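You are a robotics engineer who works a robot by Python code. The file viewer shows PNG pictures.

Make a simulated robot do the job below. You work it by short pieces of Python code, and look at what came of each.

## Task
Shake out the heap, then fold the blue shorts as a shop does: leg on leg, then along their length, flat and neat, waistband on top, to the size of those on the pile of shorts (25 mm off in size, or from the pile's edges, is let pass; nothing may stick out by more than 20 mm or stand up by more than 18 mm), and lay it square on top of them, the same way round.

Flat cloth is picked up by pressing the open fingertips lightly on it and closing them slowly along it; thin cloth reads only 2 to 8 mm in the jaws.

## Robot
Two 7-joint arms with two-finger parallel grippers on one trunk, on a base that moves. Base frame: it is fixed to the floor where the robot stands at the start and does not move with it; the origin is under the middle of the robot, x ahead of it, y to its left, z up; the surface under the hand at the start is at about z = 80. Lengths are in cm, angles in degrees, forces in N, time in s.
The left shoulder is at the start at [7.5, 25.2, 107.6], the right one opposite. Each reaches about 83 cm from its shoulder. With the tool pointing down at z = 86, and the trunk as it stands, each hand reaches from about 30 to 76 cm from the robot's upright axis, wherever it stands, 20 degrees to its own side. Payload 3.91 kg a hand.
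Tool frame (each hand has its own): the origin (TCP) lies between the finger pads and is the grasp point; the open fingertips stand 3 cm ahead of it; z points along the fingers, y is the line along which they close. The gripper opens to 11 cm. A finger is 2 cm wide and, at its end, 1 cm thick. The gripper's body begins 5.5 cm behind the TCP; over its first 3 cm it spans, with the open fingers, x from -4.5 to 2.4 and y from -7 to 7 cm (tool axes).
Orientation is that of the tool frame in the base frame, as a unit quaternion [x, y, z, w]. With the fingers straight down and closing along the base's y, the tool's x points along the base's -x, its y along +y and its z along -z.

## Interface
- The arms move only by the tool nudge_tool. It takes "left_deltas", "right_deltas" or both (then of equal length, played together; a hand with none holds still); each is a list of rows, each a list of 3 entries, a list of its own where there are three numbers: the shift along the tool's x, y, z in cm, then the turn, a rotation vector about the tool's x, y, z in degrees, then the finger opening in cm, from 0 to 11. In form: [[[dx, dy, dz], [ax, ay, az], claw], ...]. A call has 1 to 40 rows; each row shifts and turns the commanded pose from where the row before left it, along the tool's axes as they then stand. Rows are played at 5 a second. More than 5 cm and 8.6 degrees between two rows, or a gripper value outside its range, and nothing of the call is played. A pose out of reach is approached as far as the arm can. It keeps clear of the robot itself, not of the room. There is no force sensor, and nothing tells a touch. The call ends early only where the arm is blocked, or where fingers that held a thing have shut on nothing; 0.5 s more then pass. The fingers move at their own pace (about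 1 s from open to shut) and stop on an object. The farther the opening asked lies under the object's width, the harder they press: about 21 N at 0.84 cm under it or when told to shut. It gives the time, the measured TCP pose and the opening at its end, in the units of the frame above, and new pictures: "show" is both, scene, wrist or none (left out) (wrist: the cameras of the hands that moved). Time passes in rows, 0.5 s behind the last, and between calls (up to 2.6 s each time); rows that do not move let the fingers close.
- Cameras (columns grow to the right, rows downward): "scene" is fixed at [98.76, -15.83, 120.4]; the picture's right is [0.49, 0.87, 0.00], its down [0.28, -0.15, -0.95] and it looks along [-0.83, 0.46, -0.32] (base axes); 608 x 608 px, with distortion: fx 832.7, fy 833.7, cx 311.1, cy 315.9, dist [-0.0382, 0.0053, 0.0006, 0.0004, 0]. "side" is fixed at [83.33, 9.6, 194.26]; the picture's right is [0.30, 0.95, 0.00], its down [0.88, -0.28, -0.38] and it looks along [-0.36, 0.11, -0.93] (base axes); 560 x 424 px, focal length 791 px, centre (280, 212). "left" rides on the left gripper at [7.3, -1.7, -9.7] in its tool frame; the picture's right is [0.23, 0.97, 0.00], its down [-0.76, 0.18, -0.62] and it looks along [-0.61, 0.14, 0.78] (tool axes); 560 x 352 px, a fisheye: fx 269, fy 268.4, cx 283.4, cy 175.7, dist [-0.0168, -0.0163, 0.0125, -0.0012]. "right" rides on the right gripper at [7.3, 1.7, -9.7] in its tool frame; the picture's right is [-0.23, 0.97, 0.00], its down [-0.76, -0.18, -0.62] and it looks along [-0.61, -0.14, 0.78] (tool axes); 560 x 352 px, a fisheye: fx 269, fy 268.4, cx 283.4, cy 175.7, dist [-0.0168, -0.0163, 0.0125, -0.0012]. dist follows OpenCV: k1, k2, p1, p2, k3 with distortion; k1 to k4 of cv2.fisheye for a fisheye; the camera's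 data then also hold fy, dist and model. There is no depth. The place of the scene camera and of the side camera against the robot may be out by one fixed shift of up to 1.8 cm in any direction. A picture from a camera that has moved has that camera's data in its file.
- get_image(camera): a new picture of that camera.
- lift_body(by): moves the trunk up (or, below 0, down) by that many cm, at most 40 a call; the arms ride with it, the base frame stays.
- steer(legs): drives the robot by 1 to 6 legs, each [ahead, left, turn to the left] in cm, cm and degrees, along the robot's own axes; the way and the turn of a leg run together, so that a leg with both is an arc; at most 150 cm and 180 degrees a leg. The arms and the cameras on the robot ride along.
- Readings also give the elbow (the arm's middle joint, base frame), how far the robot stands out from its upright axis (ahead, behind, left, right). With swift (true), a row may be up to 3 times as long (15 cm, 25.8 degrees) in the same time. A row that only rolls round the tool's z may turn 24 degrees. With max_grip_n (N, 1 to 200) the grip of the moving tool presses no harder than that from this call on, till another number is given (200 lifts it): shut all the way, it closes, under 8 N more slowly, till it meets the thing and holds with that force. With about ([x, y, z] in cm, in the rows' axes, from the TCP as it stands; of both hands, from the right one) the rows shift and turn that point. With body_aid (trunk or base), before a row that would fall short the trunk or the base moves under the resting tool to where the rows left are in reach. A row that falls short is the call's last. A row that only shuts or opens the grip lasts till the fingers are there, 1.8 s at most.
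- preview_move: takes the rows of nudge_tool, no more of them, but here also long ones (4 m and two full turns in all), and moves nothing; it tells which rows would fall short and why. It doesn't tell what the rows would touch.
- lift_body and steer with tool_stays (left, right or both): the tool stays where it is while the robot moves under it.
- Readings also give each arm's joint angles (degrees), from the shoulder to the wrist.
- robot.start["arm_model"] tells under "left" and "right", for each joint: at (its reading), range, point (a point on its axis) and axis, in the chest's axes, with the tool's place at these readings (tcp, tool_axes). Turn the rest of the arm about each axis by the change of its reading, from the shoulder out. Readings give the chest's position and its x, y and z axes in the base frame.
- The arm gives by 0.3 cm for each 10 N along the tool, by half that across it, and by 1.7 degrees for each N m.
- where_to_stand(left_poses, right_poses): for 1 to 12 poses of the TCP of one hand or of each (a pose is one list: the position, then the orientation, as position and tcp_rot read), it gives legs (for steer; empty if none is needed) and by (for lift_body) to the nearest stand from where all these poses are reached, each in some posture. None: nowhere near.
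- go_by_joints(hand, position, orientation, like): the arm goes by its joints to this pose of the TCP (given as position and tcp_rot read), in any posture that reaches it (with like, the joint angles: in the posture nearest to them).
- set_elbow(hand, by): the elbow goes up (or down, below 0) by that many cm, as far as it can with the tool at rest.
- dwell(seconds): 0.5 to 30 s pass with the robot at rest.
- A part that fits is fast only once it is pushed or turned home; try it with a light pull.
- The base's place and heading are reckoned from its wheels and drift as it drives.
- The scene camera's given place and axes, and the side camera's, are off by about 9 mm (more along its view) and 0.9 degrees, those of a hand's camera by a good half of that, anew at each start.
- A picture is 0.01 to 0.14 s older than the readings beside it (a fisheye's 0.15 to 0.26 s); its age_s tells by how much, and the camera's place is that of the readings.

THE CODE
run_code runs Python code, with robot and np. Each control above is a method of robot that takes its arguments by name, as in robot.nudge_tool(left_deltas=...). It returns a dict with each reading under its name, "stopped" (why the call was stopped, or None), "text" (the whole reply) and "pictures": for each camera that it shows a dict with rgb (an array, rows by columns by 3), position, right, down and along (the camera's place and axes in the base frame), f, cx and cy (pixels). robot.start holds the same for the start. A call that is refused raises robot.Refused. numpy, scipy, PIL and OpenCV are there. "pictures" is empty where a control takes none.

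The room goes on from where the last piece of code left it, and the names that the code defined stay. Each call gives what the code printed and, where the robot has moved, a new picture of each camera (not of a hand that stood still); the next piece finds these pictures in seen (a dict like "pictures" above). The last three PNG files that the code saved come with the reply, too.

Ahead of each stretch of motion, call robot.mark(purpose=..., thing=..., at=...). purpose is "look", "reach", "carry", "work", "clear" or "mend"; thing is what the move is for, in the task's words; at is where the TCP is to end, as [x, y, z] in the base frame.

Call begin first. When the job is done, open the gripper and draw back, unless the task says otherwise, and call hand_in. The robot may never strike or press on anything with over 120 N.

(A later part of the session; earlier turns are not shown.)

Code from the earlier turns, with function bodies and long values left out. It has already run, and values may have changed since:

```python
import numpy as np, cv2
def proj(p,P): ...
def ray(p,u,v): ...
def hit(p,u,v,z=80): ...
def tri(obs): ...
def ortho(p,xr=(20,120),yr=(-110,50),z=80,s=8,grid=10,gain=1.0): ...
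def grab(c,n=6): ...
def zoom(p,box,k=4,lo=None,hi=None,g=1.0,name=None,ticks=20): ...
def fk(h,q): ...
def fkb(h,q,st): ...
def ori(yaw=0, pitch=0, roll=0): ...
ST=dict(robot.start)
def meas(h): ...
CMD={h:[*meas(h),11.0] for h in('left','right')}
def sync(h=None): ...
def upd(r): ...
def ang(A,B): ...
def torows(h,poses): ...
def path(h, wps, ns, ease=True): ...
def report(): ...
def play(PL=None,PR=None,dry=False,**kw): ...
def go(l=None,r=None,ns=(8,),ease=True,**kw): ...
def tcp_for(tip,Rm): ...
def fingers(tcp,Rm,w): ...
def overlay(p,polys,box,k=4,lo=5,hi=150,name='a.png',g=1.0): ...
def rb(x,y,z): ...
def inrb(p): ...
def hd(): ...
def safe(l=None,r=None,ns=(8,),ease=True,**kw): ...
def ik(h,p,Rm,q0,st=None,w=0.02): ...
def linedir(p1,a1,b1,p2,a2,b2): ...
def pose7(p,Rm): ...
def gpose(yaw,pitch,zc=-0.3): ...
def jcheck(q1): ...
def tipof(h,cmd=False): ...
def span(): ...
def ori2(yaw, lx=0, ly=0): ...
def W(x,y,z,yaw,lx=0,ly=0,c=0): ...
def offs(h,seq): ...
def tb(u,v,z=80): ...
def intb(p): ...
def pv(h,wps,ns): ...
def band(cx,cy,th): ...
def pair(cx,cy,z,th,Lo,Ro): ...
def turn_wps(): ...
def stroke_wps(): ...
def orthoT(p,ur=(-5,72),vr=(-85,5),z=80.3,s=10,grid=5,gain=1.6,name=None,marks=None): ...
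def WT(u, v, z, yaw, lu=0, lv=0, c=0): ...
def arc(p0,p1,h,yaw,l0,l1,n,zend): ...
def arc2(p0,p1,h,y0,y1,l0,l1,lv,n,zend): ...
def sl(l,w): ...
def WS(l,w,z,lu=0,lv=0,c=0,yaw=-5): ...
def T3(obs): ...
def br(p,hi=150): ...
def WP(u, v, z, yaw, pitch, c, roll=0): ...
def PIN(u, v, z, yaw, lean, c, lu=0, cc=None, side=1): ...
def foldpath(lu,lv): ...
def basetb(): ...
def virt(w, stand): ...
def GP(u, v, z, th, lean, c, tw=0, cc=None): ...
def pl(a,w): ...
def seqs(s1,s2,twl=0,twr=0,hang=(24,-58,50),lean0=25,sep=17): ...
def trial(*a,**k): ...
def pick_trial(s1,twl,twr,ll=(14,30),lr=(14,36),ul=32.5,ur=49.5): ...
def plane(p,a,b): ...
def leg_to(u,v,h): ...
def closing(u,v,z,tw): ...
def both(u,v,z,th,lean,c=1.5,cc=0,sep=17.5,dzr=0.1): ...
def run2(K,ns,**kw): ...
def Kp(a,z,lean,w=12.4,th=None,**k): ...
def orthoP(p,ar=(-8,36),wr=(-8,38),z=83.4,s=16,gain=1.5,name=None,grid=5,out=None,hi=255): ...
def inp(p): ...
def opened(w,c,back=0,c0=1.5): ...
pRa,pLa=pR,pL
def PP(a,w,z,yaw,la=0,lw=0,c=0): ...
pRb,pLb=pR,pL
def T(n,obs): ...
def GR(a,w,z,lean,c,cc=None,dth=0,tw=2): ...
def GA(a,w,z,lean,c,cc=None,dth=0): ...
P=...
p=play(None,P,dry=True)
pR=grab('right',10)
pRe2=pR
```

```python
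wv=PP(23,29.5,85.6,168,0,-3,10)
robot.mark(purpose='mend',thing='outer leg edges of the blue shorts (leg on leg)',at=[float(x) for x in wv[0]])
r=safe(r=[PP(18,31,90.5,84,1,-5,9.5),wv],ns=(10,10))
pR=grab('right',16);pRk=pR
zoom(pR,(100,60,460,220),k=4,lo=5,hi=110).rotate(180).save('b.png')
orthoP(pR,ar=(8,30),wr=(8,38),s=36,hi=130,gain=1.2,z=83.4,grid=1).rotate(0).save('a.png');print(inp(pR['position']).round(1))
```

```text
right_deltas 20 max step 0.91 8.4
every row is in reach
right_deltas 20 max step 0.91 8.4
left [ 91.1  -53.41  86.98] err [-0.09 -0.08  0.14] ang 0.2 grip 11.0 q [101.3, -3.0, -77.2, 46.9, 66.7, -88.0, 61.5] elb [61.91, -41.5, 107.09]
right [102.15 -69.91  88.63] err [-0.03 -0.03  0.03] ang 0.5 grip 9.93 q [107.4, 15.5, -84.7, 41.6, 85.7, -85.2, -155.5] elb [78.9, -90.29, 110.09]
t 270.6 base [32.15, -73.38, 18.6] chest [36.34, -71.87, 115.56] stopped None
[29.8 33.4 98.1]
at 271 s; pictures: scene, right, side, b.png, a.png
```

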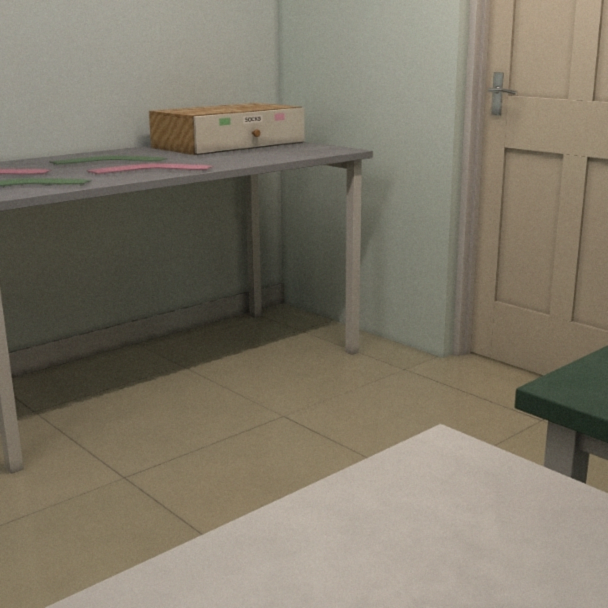

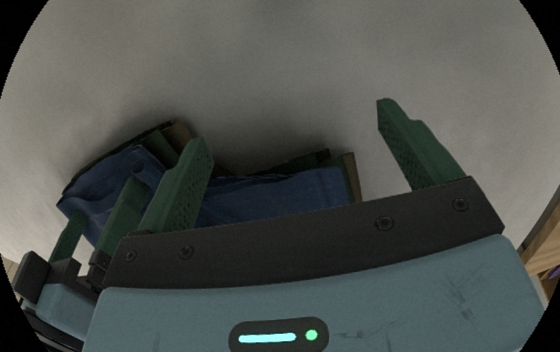

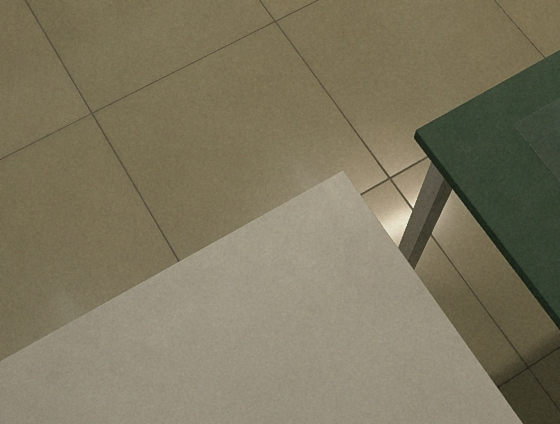

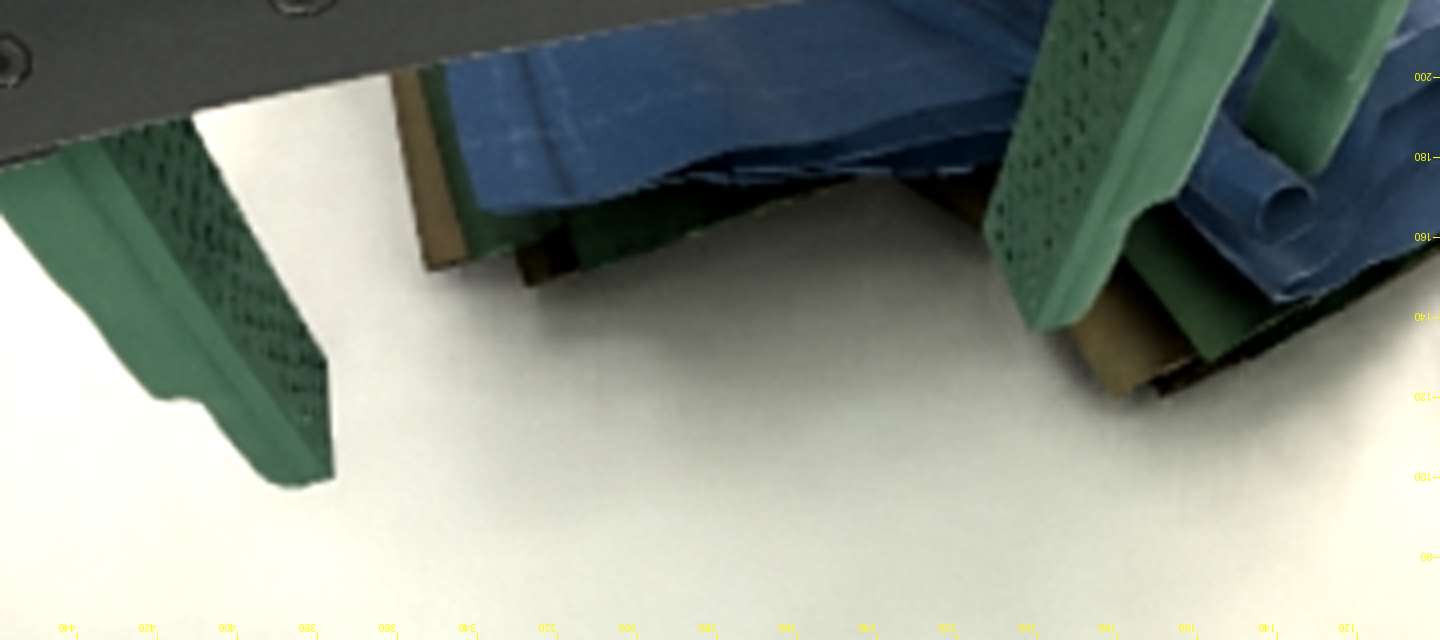

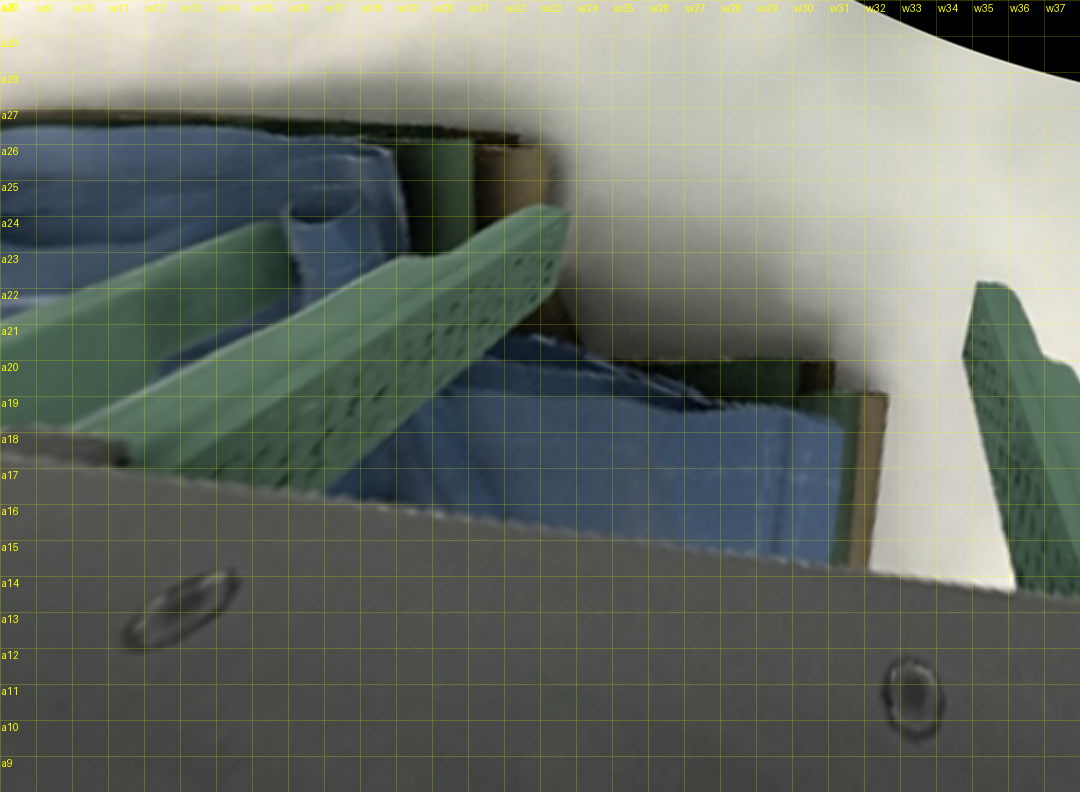

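```python
pR=grab('right',30);pRk=pR
zoom(pR,(235,145,365,200),k=11,lo=8,hi=70,g=1.3,ticks=10).rotate(180).save('b.png')
zoom(pR,(50,115,190,215),k=9,lo=5,hi=90,g=1.2,ticks=10).rotate(180).save('a.png')
T('top hem corner',[(pRe2,283,162),(pRk,339,167)])
T('green low hem',[(pRa,318,106),(pRb,254,85),(pRk,342,155)])
```

```text
top hem corner         [19.08 31.24 84.53] [0.3 0.3]
green low hem          [17.87 31.34 81.51] [0.25 0.25 0.4 ]
at 271 s; pictures: b.png, a.png
```

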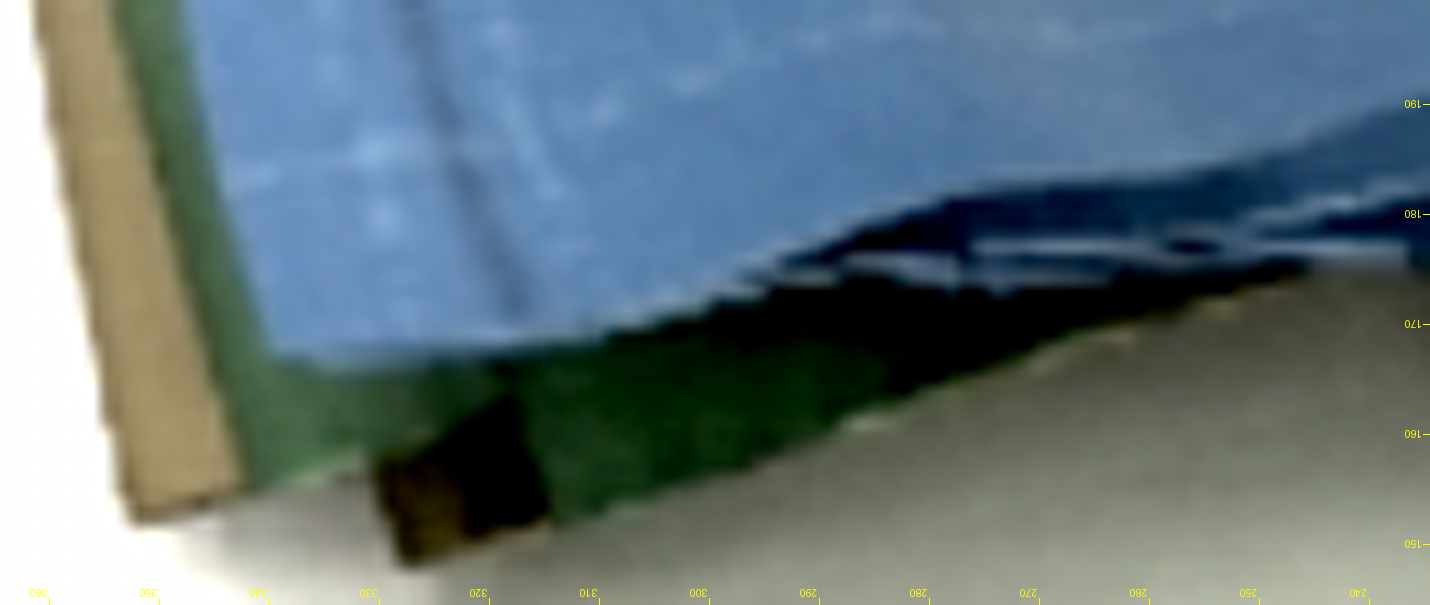

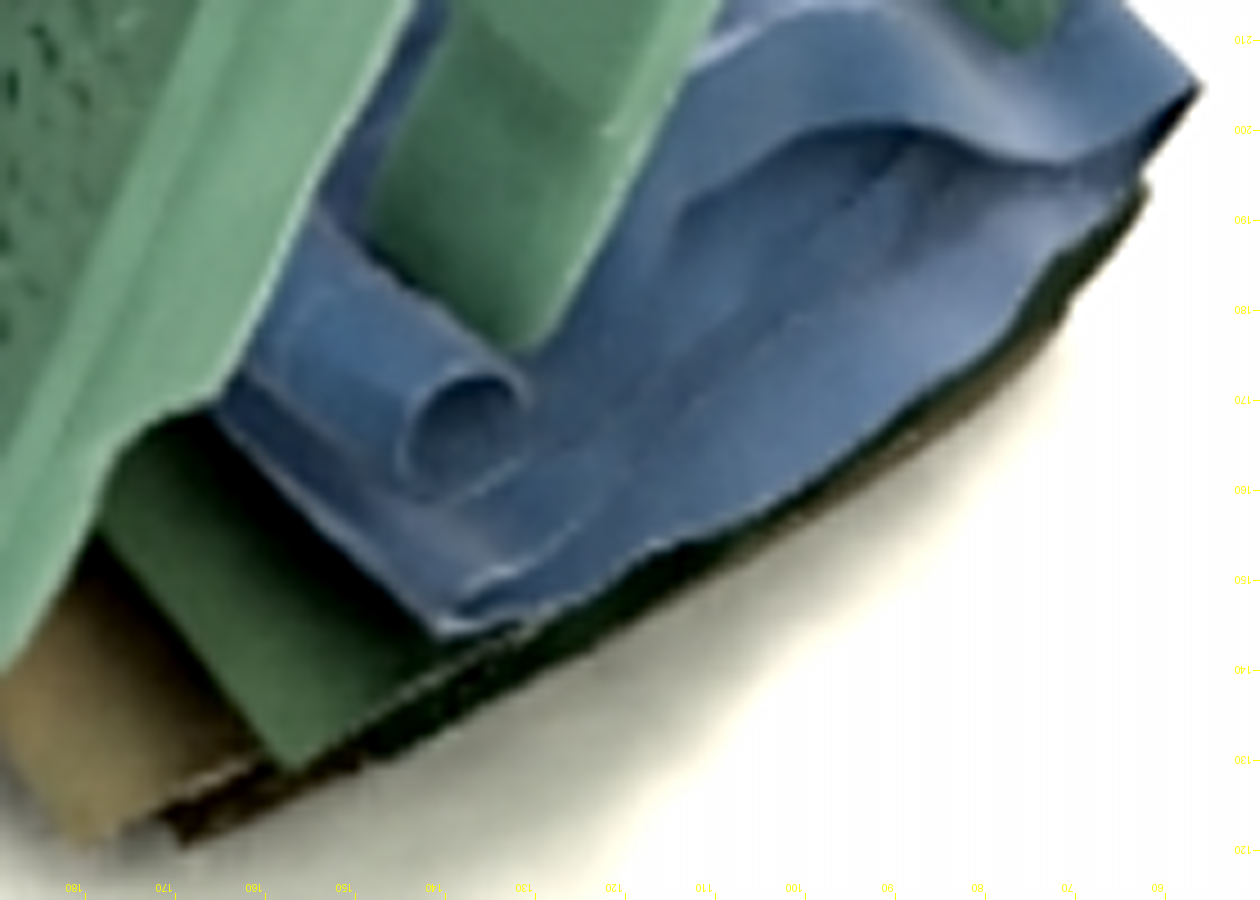

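```python
def GB(a,w,z,lean,c,cc=None,yaw=164):
    # (a,w,z): inner-face tip of the outer finger; camera on the far side
    t=np.radians(180-yaw);Rm=PP(a,w,z,yaw,lean*np.sin(t),-lean*np.cos(t))[1]
    mid=tb(*pl(a,w),z)-(c/2)*Rm[:,1];return (tcp_for(mid,Rm),Rm,c if cc is None else cc)
robot.mark(purpose='mend',thing='outer leg edges of the blue shorts (leg on leg)',at=[float(x) for x in GB(16.6,28.2,83.8,24,3.2)[0]])
r=safe(r=[GB(19,33,86.2,16,5),GB(15.7,32,83.9,24,3.2),GB(16.6,28.3,83.85,24,3.2)],ns=(4,3,6))
pR=grab('right',12)
zoom(pR,(140,0,440,210),k=4.4,lo=5,hi=100).rotate(180).save('b.png');print(inp(pR['position']).round(1))
pL=grab('left',6);zoom(pL,(0,0,200,140),k=4,lo=5,hi=110,name='a.png');
```

```text
right_deltas 13 max step 1.9 3.43
every row is in reach
right_deltas 13 max step 1.9 3.43
left [ 91.09 -53.37  86.96] err [-0.1  -0.04  0.12] ang 0.2 grip 11.0 q [101.4, -2.9, -77.2, 47.1, 66.7, -88.1, 61.6] elb [61.89, -41.41, 106.99]
right [ 95.89 -71.97  87.26] err [-0.07 -0.1   0.02] ang 0.3 grip 3.17 q [99.0, 36.2, -78.8, 73.0, 96.0, -72.5, -144.6] elb [77.8, -102.59, 106.9]
t 273.5 base [32.15, -73.38, 18.6] chest [36.34, -71.85, 115.51] stopped None
[22.1 35.4 95.5]
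at 274 s; pictures: scene, right, side, b.png, a.png
```

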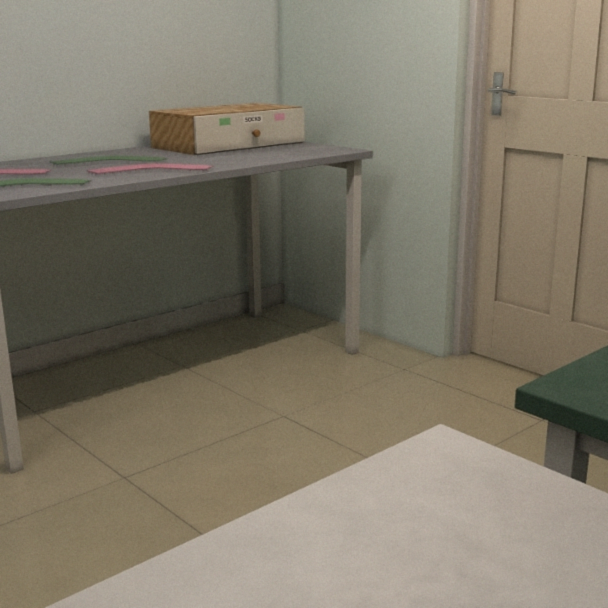

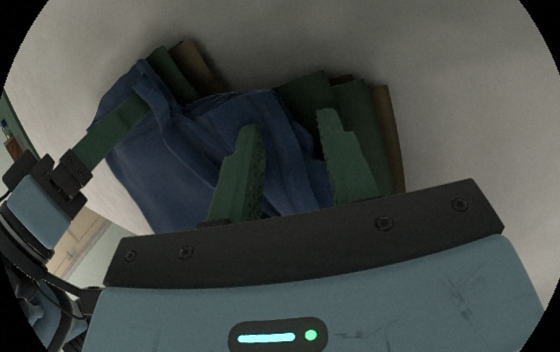

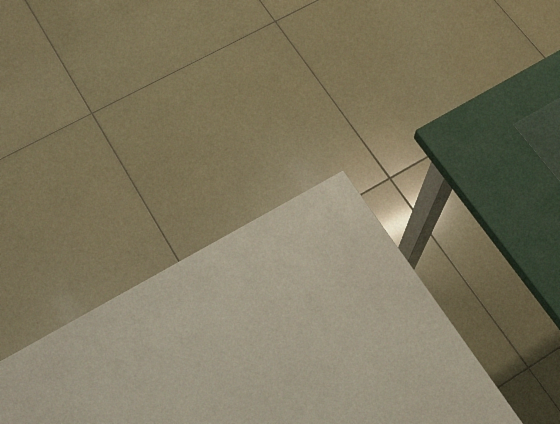

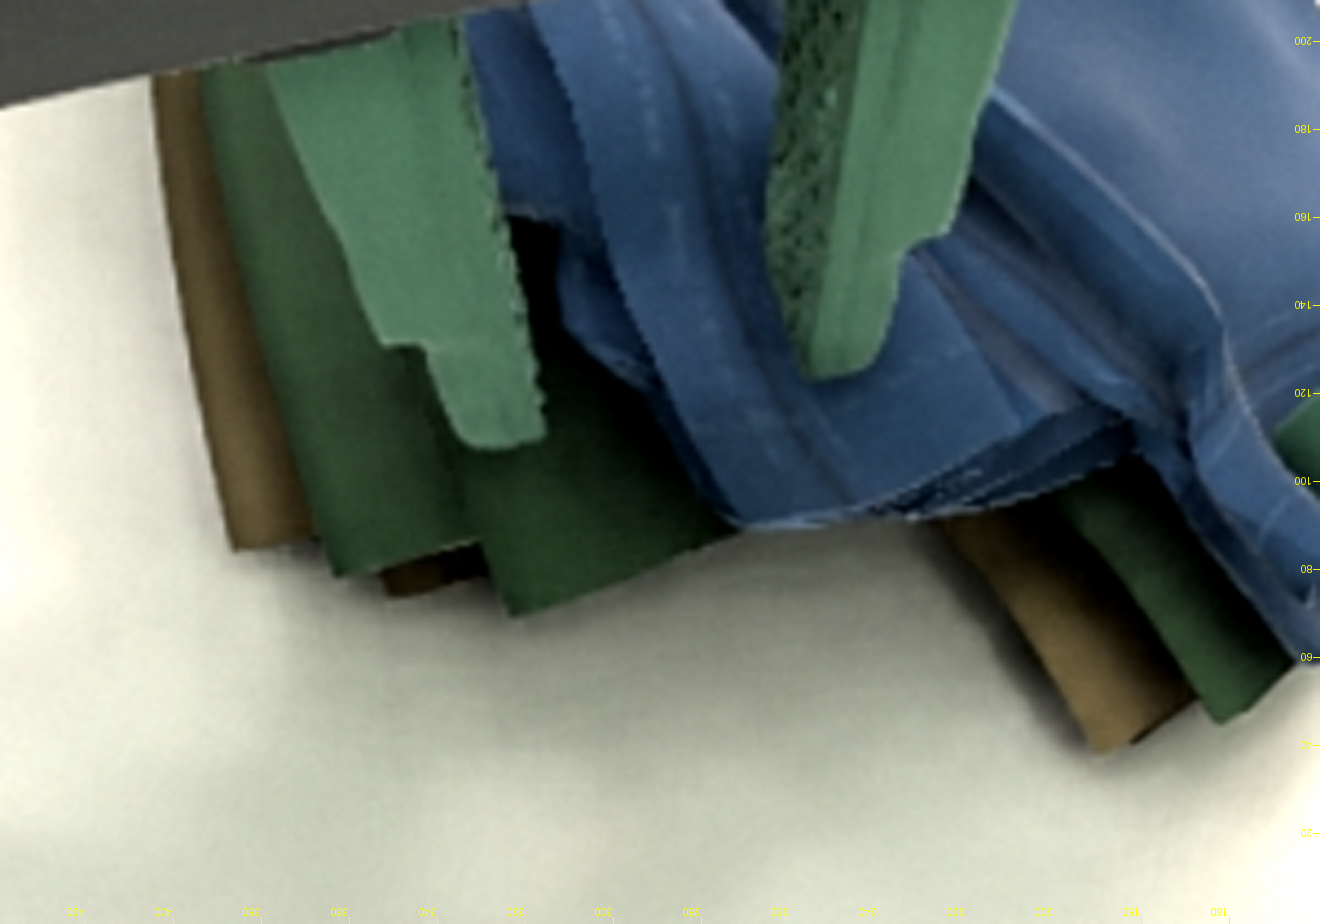

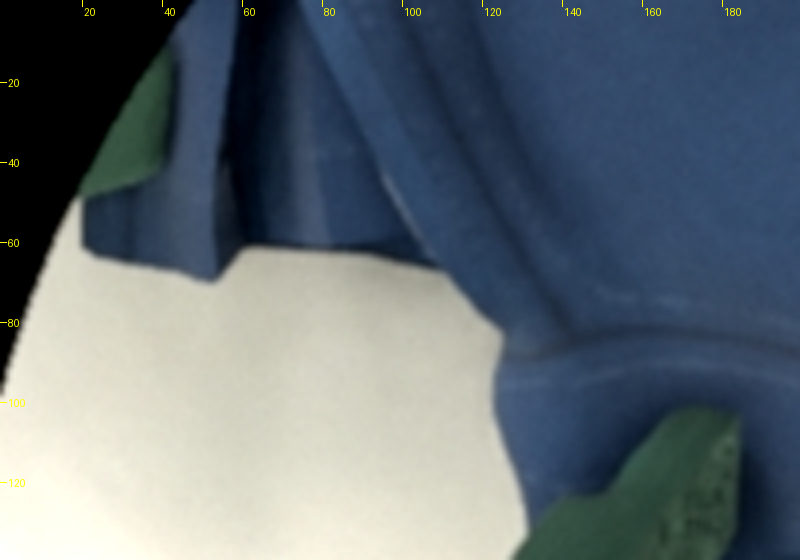

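```python
def GI(a,w,z,lean,c,cc=None,yaw=164):
    t=np.radians(180-yaw);Rm=PP(a,w,z,yaw,lean*np.sin(t),-lean*np.cos(t))[1]
    mid=tb(*pl(a,w),z)+(c/2)*Rm[:,1];return (tcp_for(mid,Rm),Rm,c if cc is None else cc)
B=inp(tipof('right',True)-1.6*CMD['right'][1][:,1]);print(B)
ai,wi=B[0]+.1,B[1]-.4
P=[GI(ai,wi+.2,84.6,17,3.5),GI(ai,wi,84.15,11.5,3.6),GI(ai,wi,83.85,8.5,3.6)]
for c in (2.9,2.3,1.8,1.35):
    P.append(GI(ai,wi,83.85,np.degrees(np.arcsin(0.68/(c+1))),c))
P+=[GI(ai,wi,83.85,19,1.0,0),GI(ai,wi,83.85,19,1.0,0)]
p=play(None,P,dry=True)
if 'every row is in reach' in p['text']:
    r=play(None,P)
    pR=grab('right',12)
    zoom(pR,(140,0,440,210),k=4.4,lo=5,hi=100).rotate(180).save('b.png');print(inp(pR['position']).round(1))
```

```text
[17.40578321 25.48989998 85.15155726]
right_deltas 9 max step 0.45 7.0
every row is in reach
right_deltas 9 max step 0.45 7.0
left [ 91.08 -53.38  87.  ] err [-0.11 -0.05  0.16] ang 0.2 grip 11.0 q [101.5, -2.9, -77.2, 47.1, 66.7, -88.1, 61.6] elb [61.89, -41.41, 106.99]
right [ 95.57 -70.52  86.81] err [ 0.08 -0.23  0.29] ang 0.2 grip 0.49 q [100.0, 32.8, -80.1, 72.2, 91.5, -74.6, -140.8] elb [78.29, -100.57, 106.98]
t 276.0 base [32.15, -73.38, 18.6] chest [36.32, -71.89, 115.52] stopped None
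[22.8 33.3 95.5]
at 276 s; pictures: scene, right, side, b.png
```

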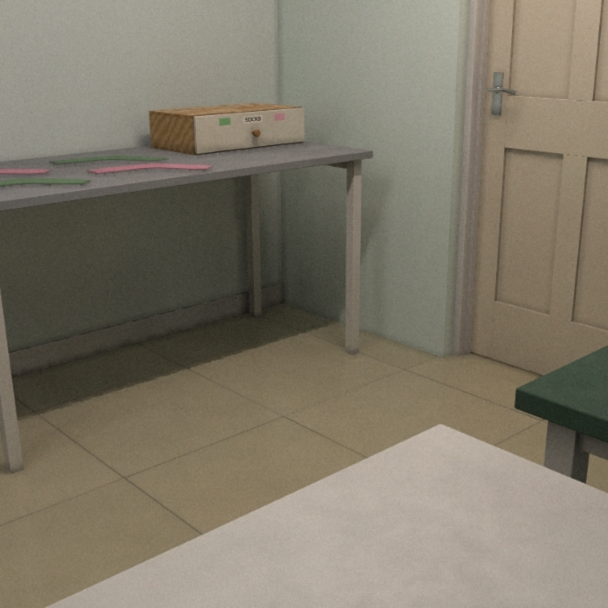

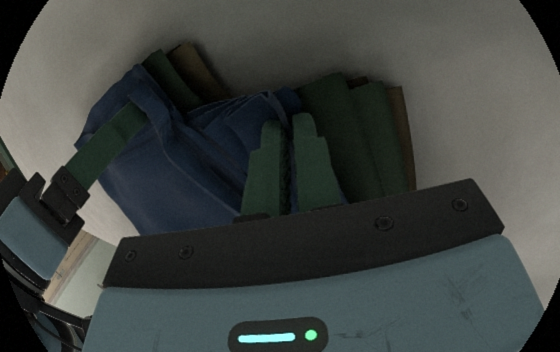

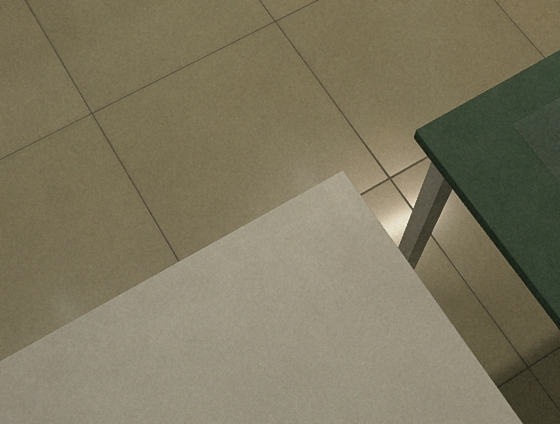

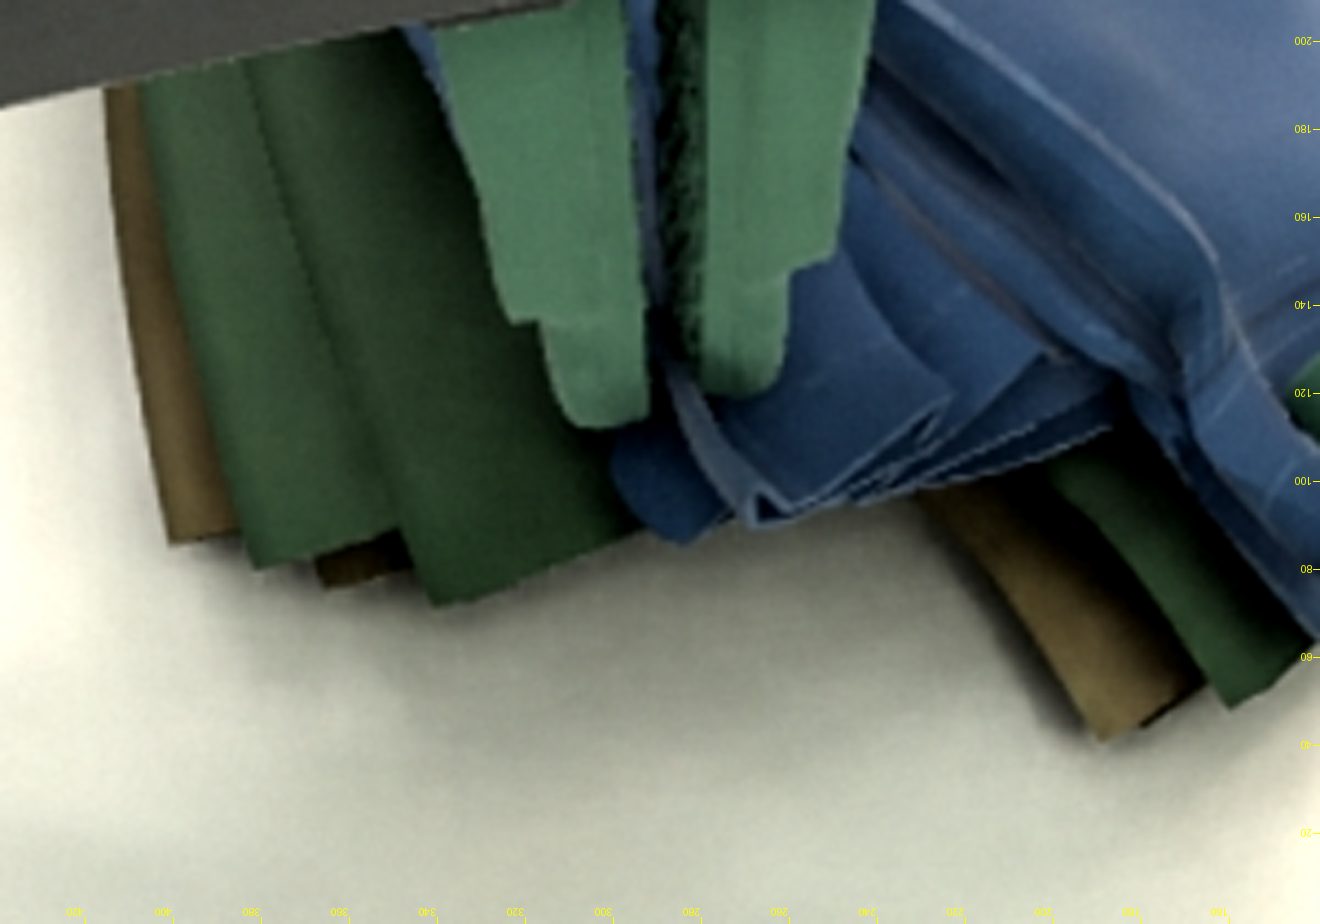

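```python
r=safe(r=[GI(ai-.1,wi+.3,84.8,22,.6,0),GI(ai-.5,wi+2.2,84.9,27,.6,0)],ns=(2,4))
pR=grab('right',12)
zoom(pR,(140,0,440,210),k=4.4,lo=5,hi=100).rotate(180).save('b.png');print(inp(pR['position']).round(1))
orthoP(pR,ar=(8,28),wr=(14,36),s=40,hi=110,gain=1.2,z=83.6,grid=1).save('a.png')
```

```text
right_deltas 6 max step 0.68 1.5
every row is in reach
right_deltas 6 max step 0.68 1.5
left [ 91.1  -53.39  86.99] err [-0.09 -0.06  0.15] ang 0.2 grip 11.0 q [101.2, -3.0, -77.3, 46.8, 66.7, -87.9, 61.4] elb [61.92, -41.5, 107.12]
right [ 96.22 -72.71  87.42] err [-0.06 -0.11 -0.02] ang 0.3 grip 0.29 q [97.3, 37.6, -76.7, 72.3, 98.2, -71.6, -148.0] elb [77.39, -103.51, 106.51]
t 277.4 base [32.15, -73.38, 18.6] chest [36.32, -71.86, 115.64] stopped None
[21.8 36.6 95.3]
at 277 s; pictures: scene, right, side, b.png, a.png
```

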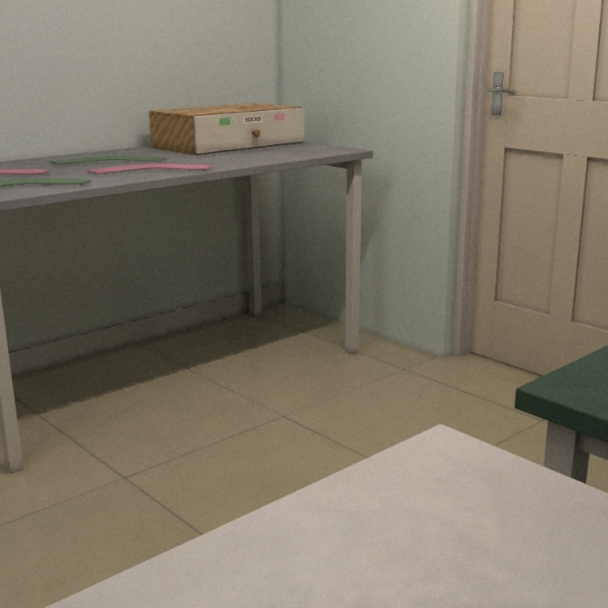

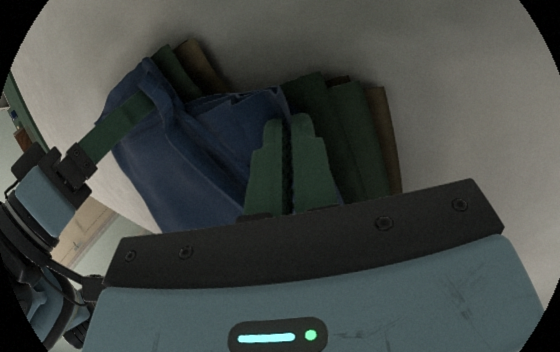

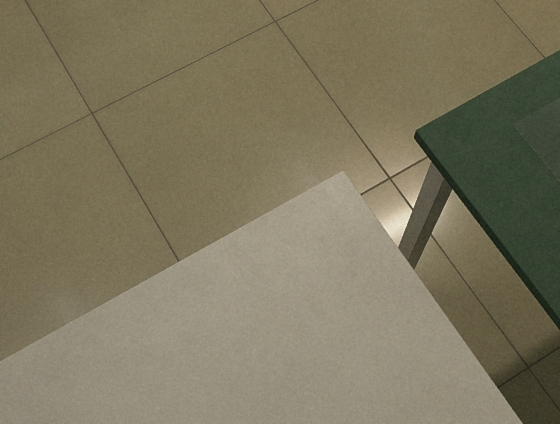

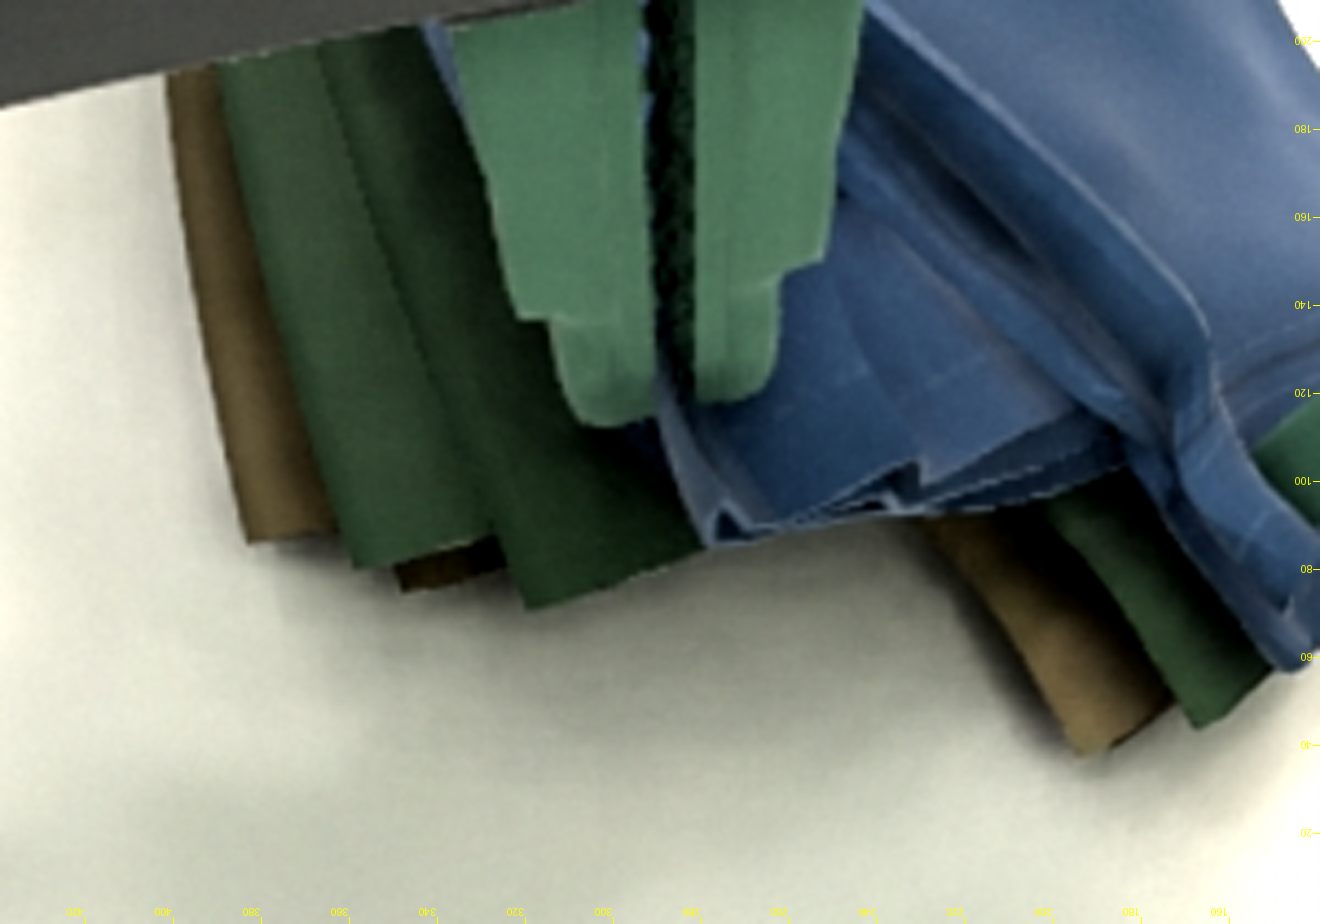

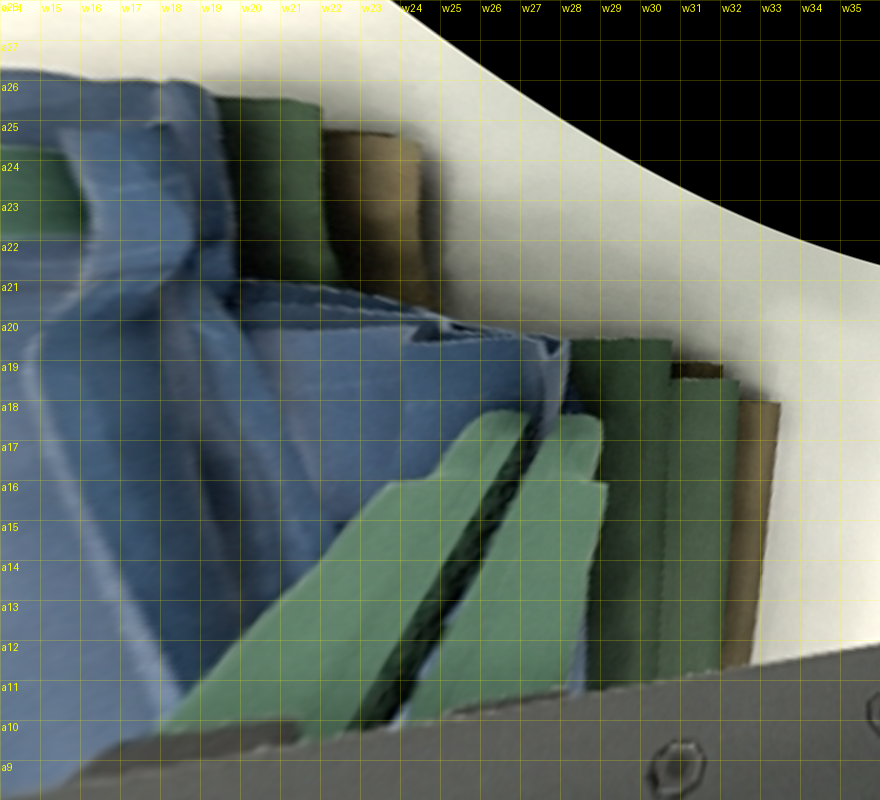

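```python
robot.mark(purpose='mend',thing='outer leg edge of the blue shorts',at=[float(x) for x in GB(16.4,29.4,84.5,33,.4)[0]])
print(inp(tipof('right')))
r=safe(r=[GB(16.4,29.3,84.5,33,.4,0),GB(16.4,29.3,84.5,33,2.4),GB(16,31.8,85.3,30,3.2),PP(20.5,31,87.5,166,0,-5,9)],ns=(4,2,3,4))
pR=grab('right',14);pRm=pR
zoom(pR,(100,60,460,220),k=4,lo=5,hi=100).rotate(180).save('b.png');print(inp(pR['position']).round(1))
orthoP(pR,ar=(8,28),wr=(14,36),s=40,hi=110,gain=1.2,z=83.6,grid=1).save('a.png')
```

```text
[16.83641546 27.60911109 84.75087492]
right_deltas 13 max step 1.55 6.32
every row is in reach
right_deltas 13 max step 1.55 6.32
left [ 91.1  -53.39  86.98] err [-0.09 -0.06  0.14] ang 0.2 grip 11.0 q [101.5, -2.9, -77.2, 47.1, 66.7, -88.1, 61.6] elb [61.89, -41.38, 106.99]
right [100.88 -72.65  90.5 ] err [-0.02 -0.09  0.01] ang 0.2 grip 8.98 q [108.9, 23.9, -85.5, 54.3, 88.5, -86.3, -149.2] elb [79.38, -95.2, 111.01]
t 280.5 base [32.15, -73.38, 18.6] chest [36.36, -71.82, 115.49] stopped None
[27.2 35.5 99.8]
at 280 s; pictures: scene, right, side, b.png, a.png
```

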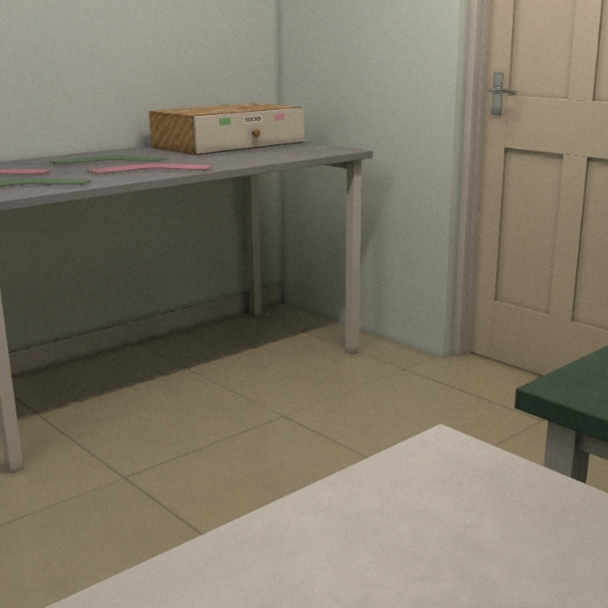

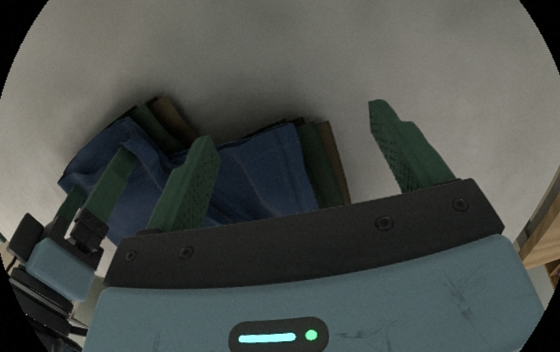

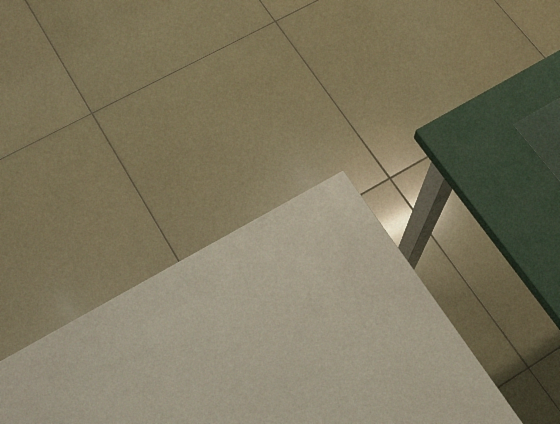

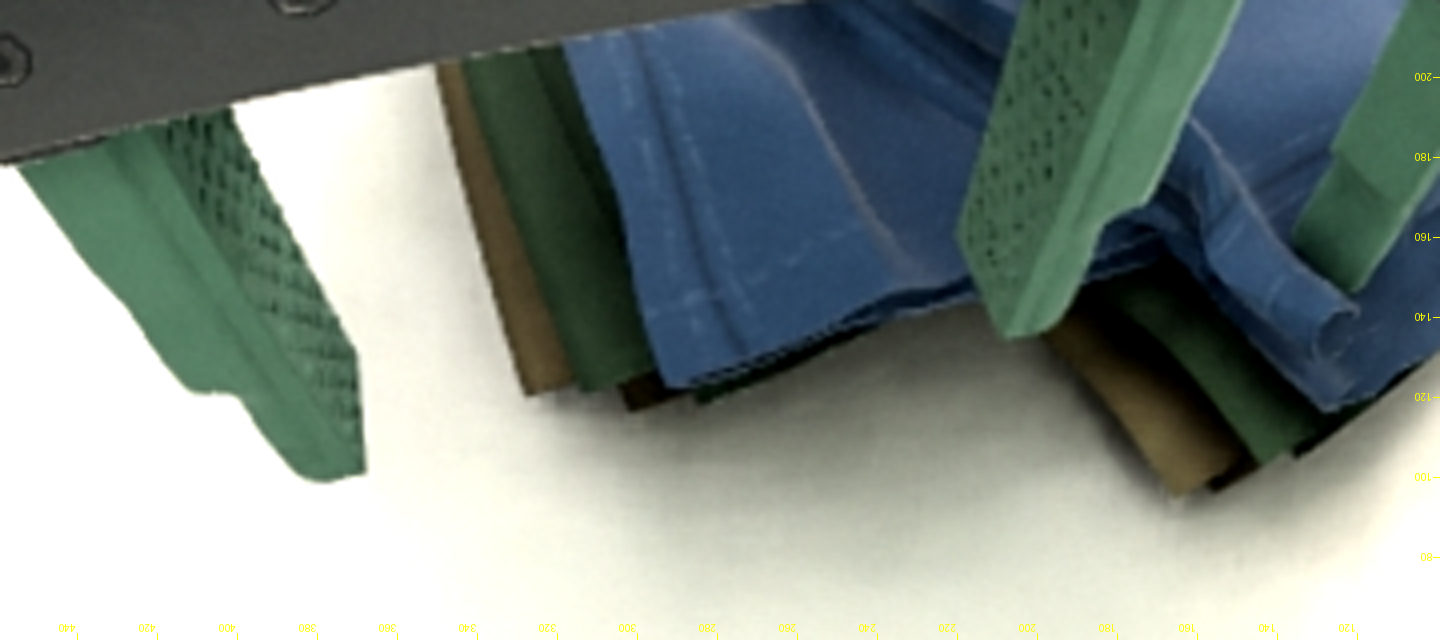

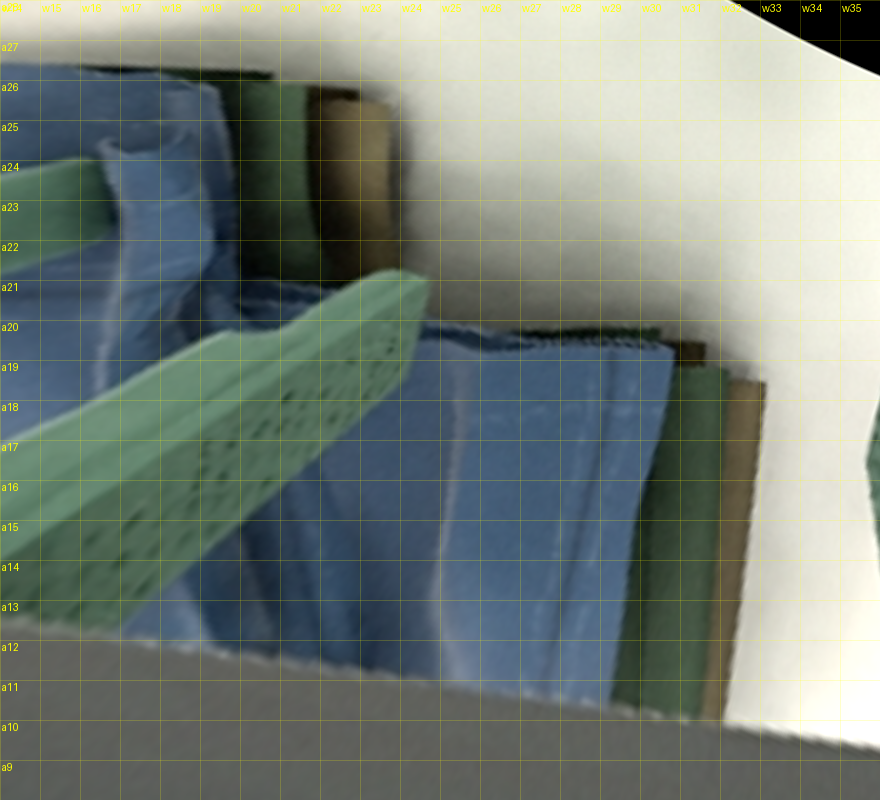

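```python
wl=PP(8,-1,96,0,4,0,10)
robot.mark(purpose='clear',thing='waistband of the blue shorts',at=[float(x) for x in wl[0]])
r=safe(l=[PP(22.3,9.6,88,0,4,0,11),wl],ns=(3,7))
pR=grab('right',14);pL=grab('left',14);pRn,pLn=pR,pL
zoom(pR,(40,70,360,260),k=4.4,lo=5,hi=100).rotate(180).save('b.png');print(inp(pL['position']).round(1))
orthoP(pL,ar=(-4,30),wr=(-6,36),s=28,hi=130,gain=1.2,z=84.6,grid=2).save('a.png')
```

```text
left_deltas 10 max step 3.78 0.0
every row is in reach
left_deltas 10 max step 3.78 0.0
left [ 73.04 -51.91  99.03] err [-0.05 -0.07  0.04] ang 0.1 grip 9.99 q [110.2, 24.5, -77.6, 108.3, 84.2, -101.4, 95.3] elb [56.1, -26.7, 112.19]
right [100.88 -72.63  90.48] err [-0.02 -0.07 -0.01] ang 0.3 grip 8.98 q [108.8, 24.0, -85.5, 54.4, 88.6, -86.2, -149.2] elb [79.38, -95.2, 111.01]
t 283.0 base [32.15, -73.38, 18.6] chest [36.39, -71.82, 115.5] stopped None
[ -0.3   0.7 108.2]
at 283 s; pictures: scene, left, side, b.png, a.png
```

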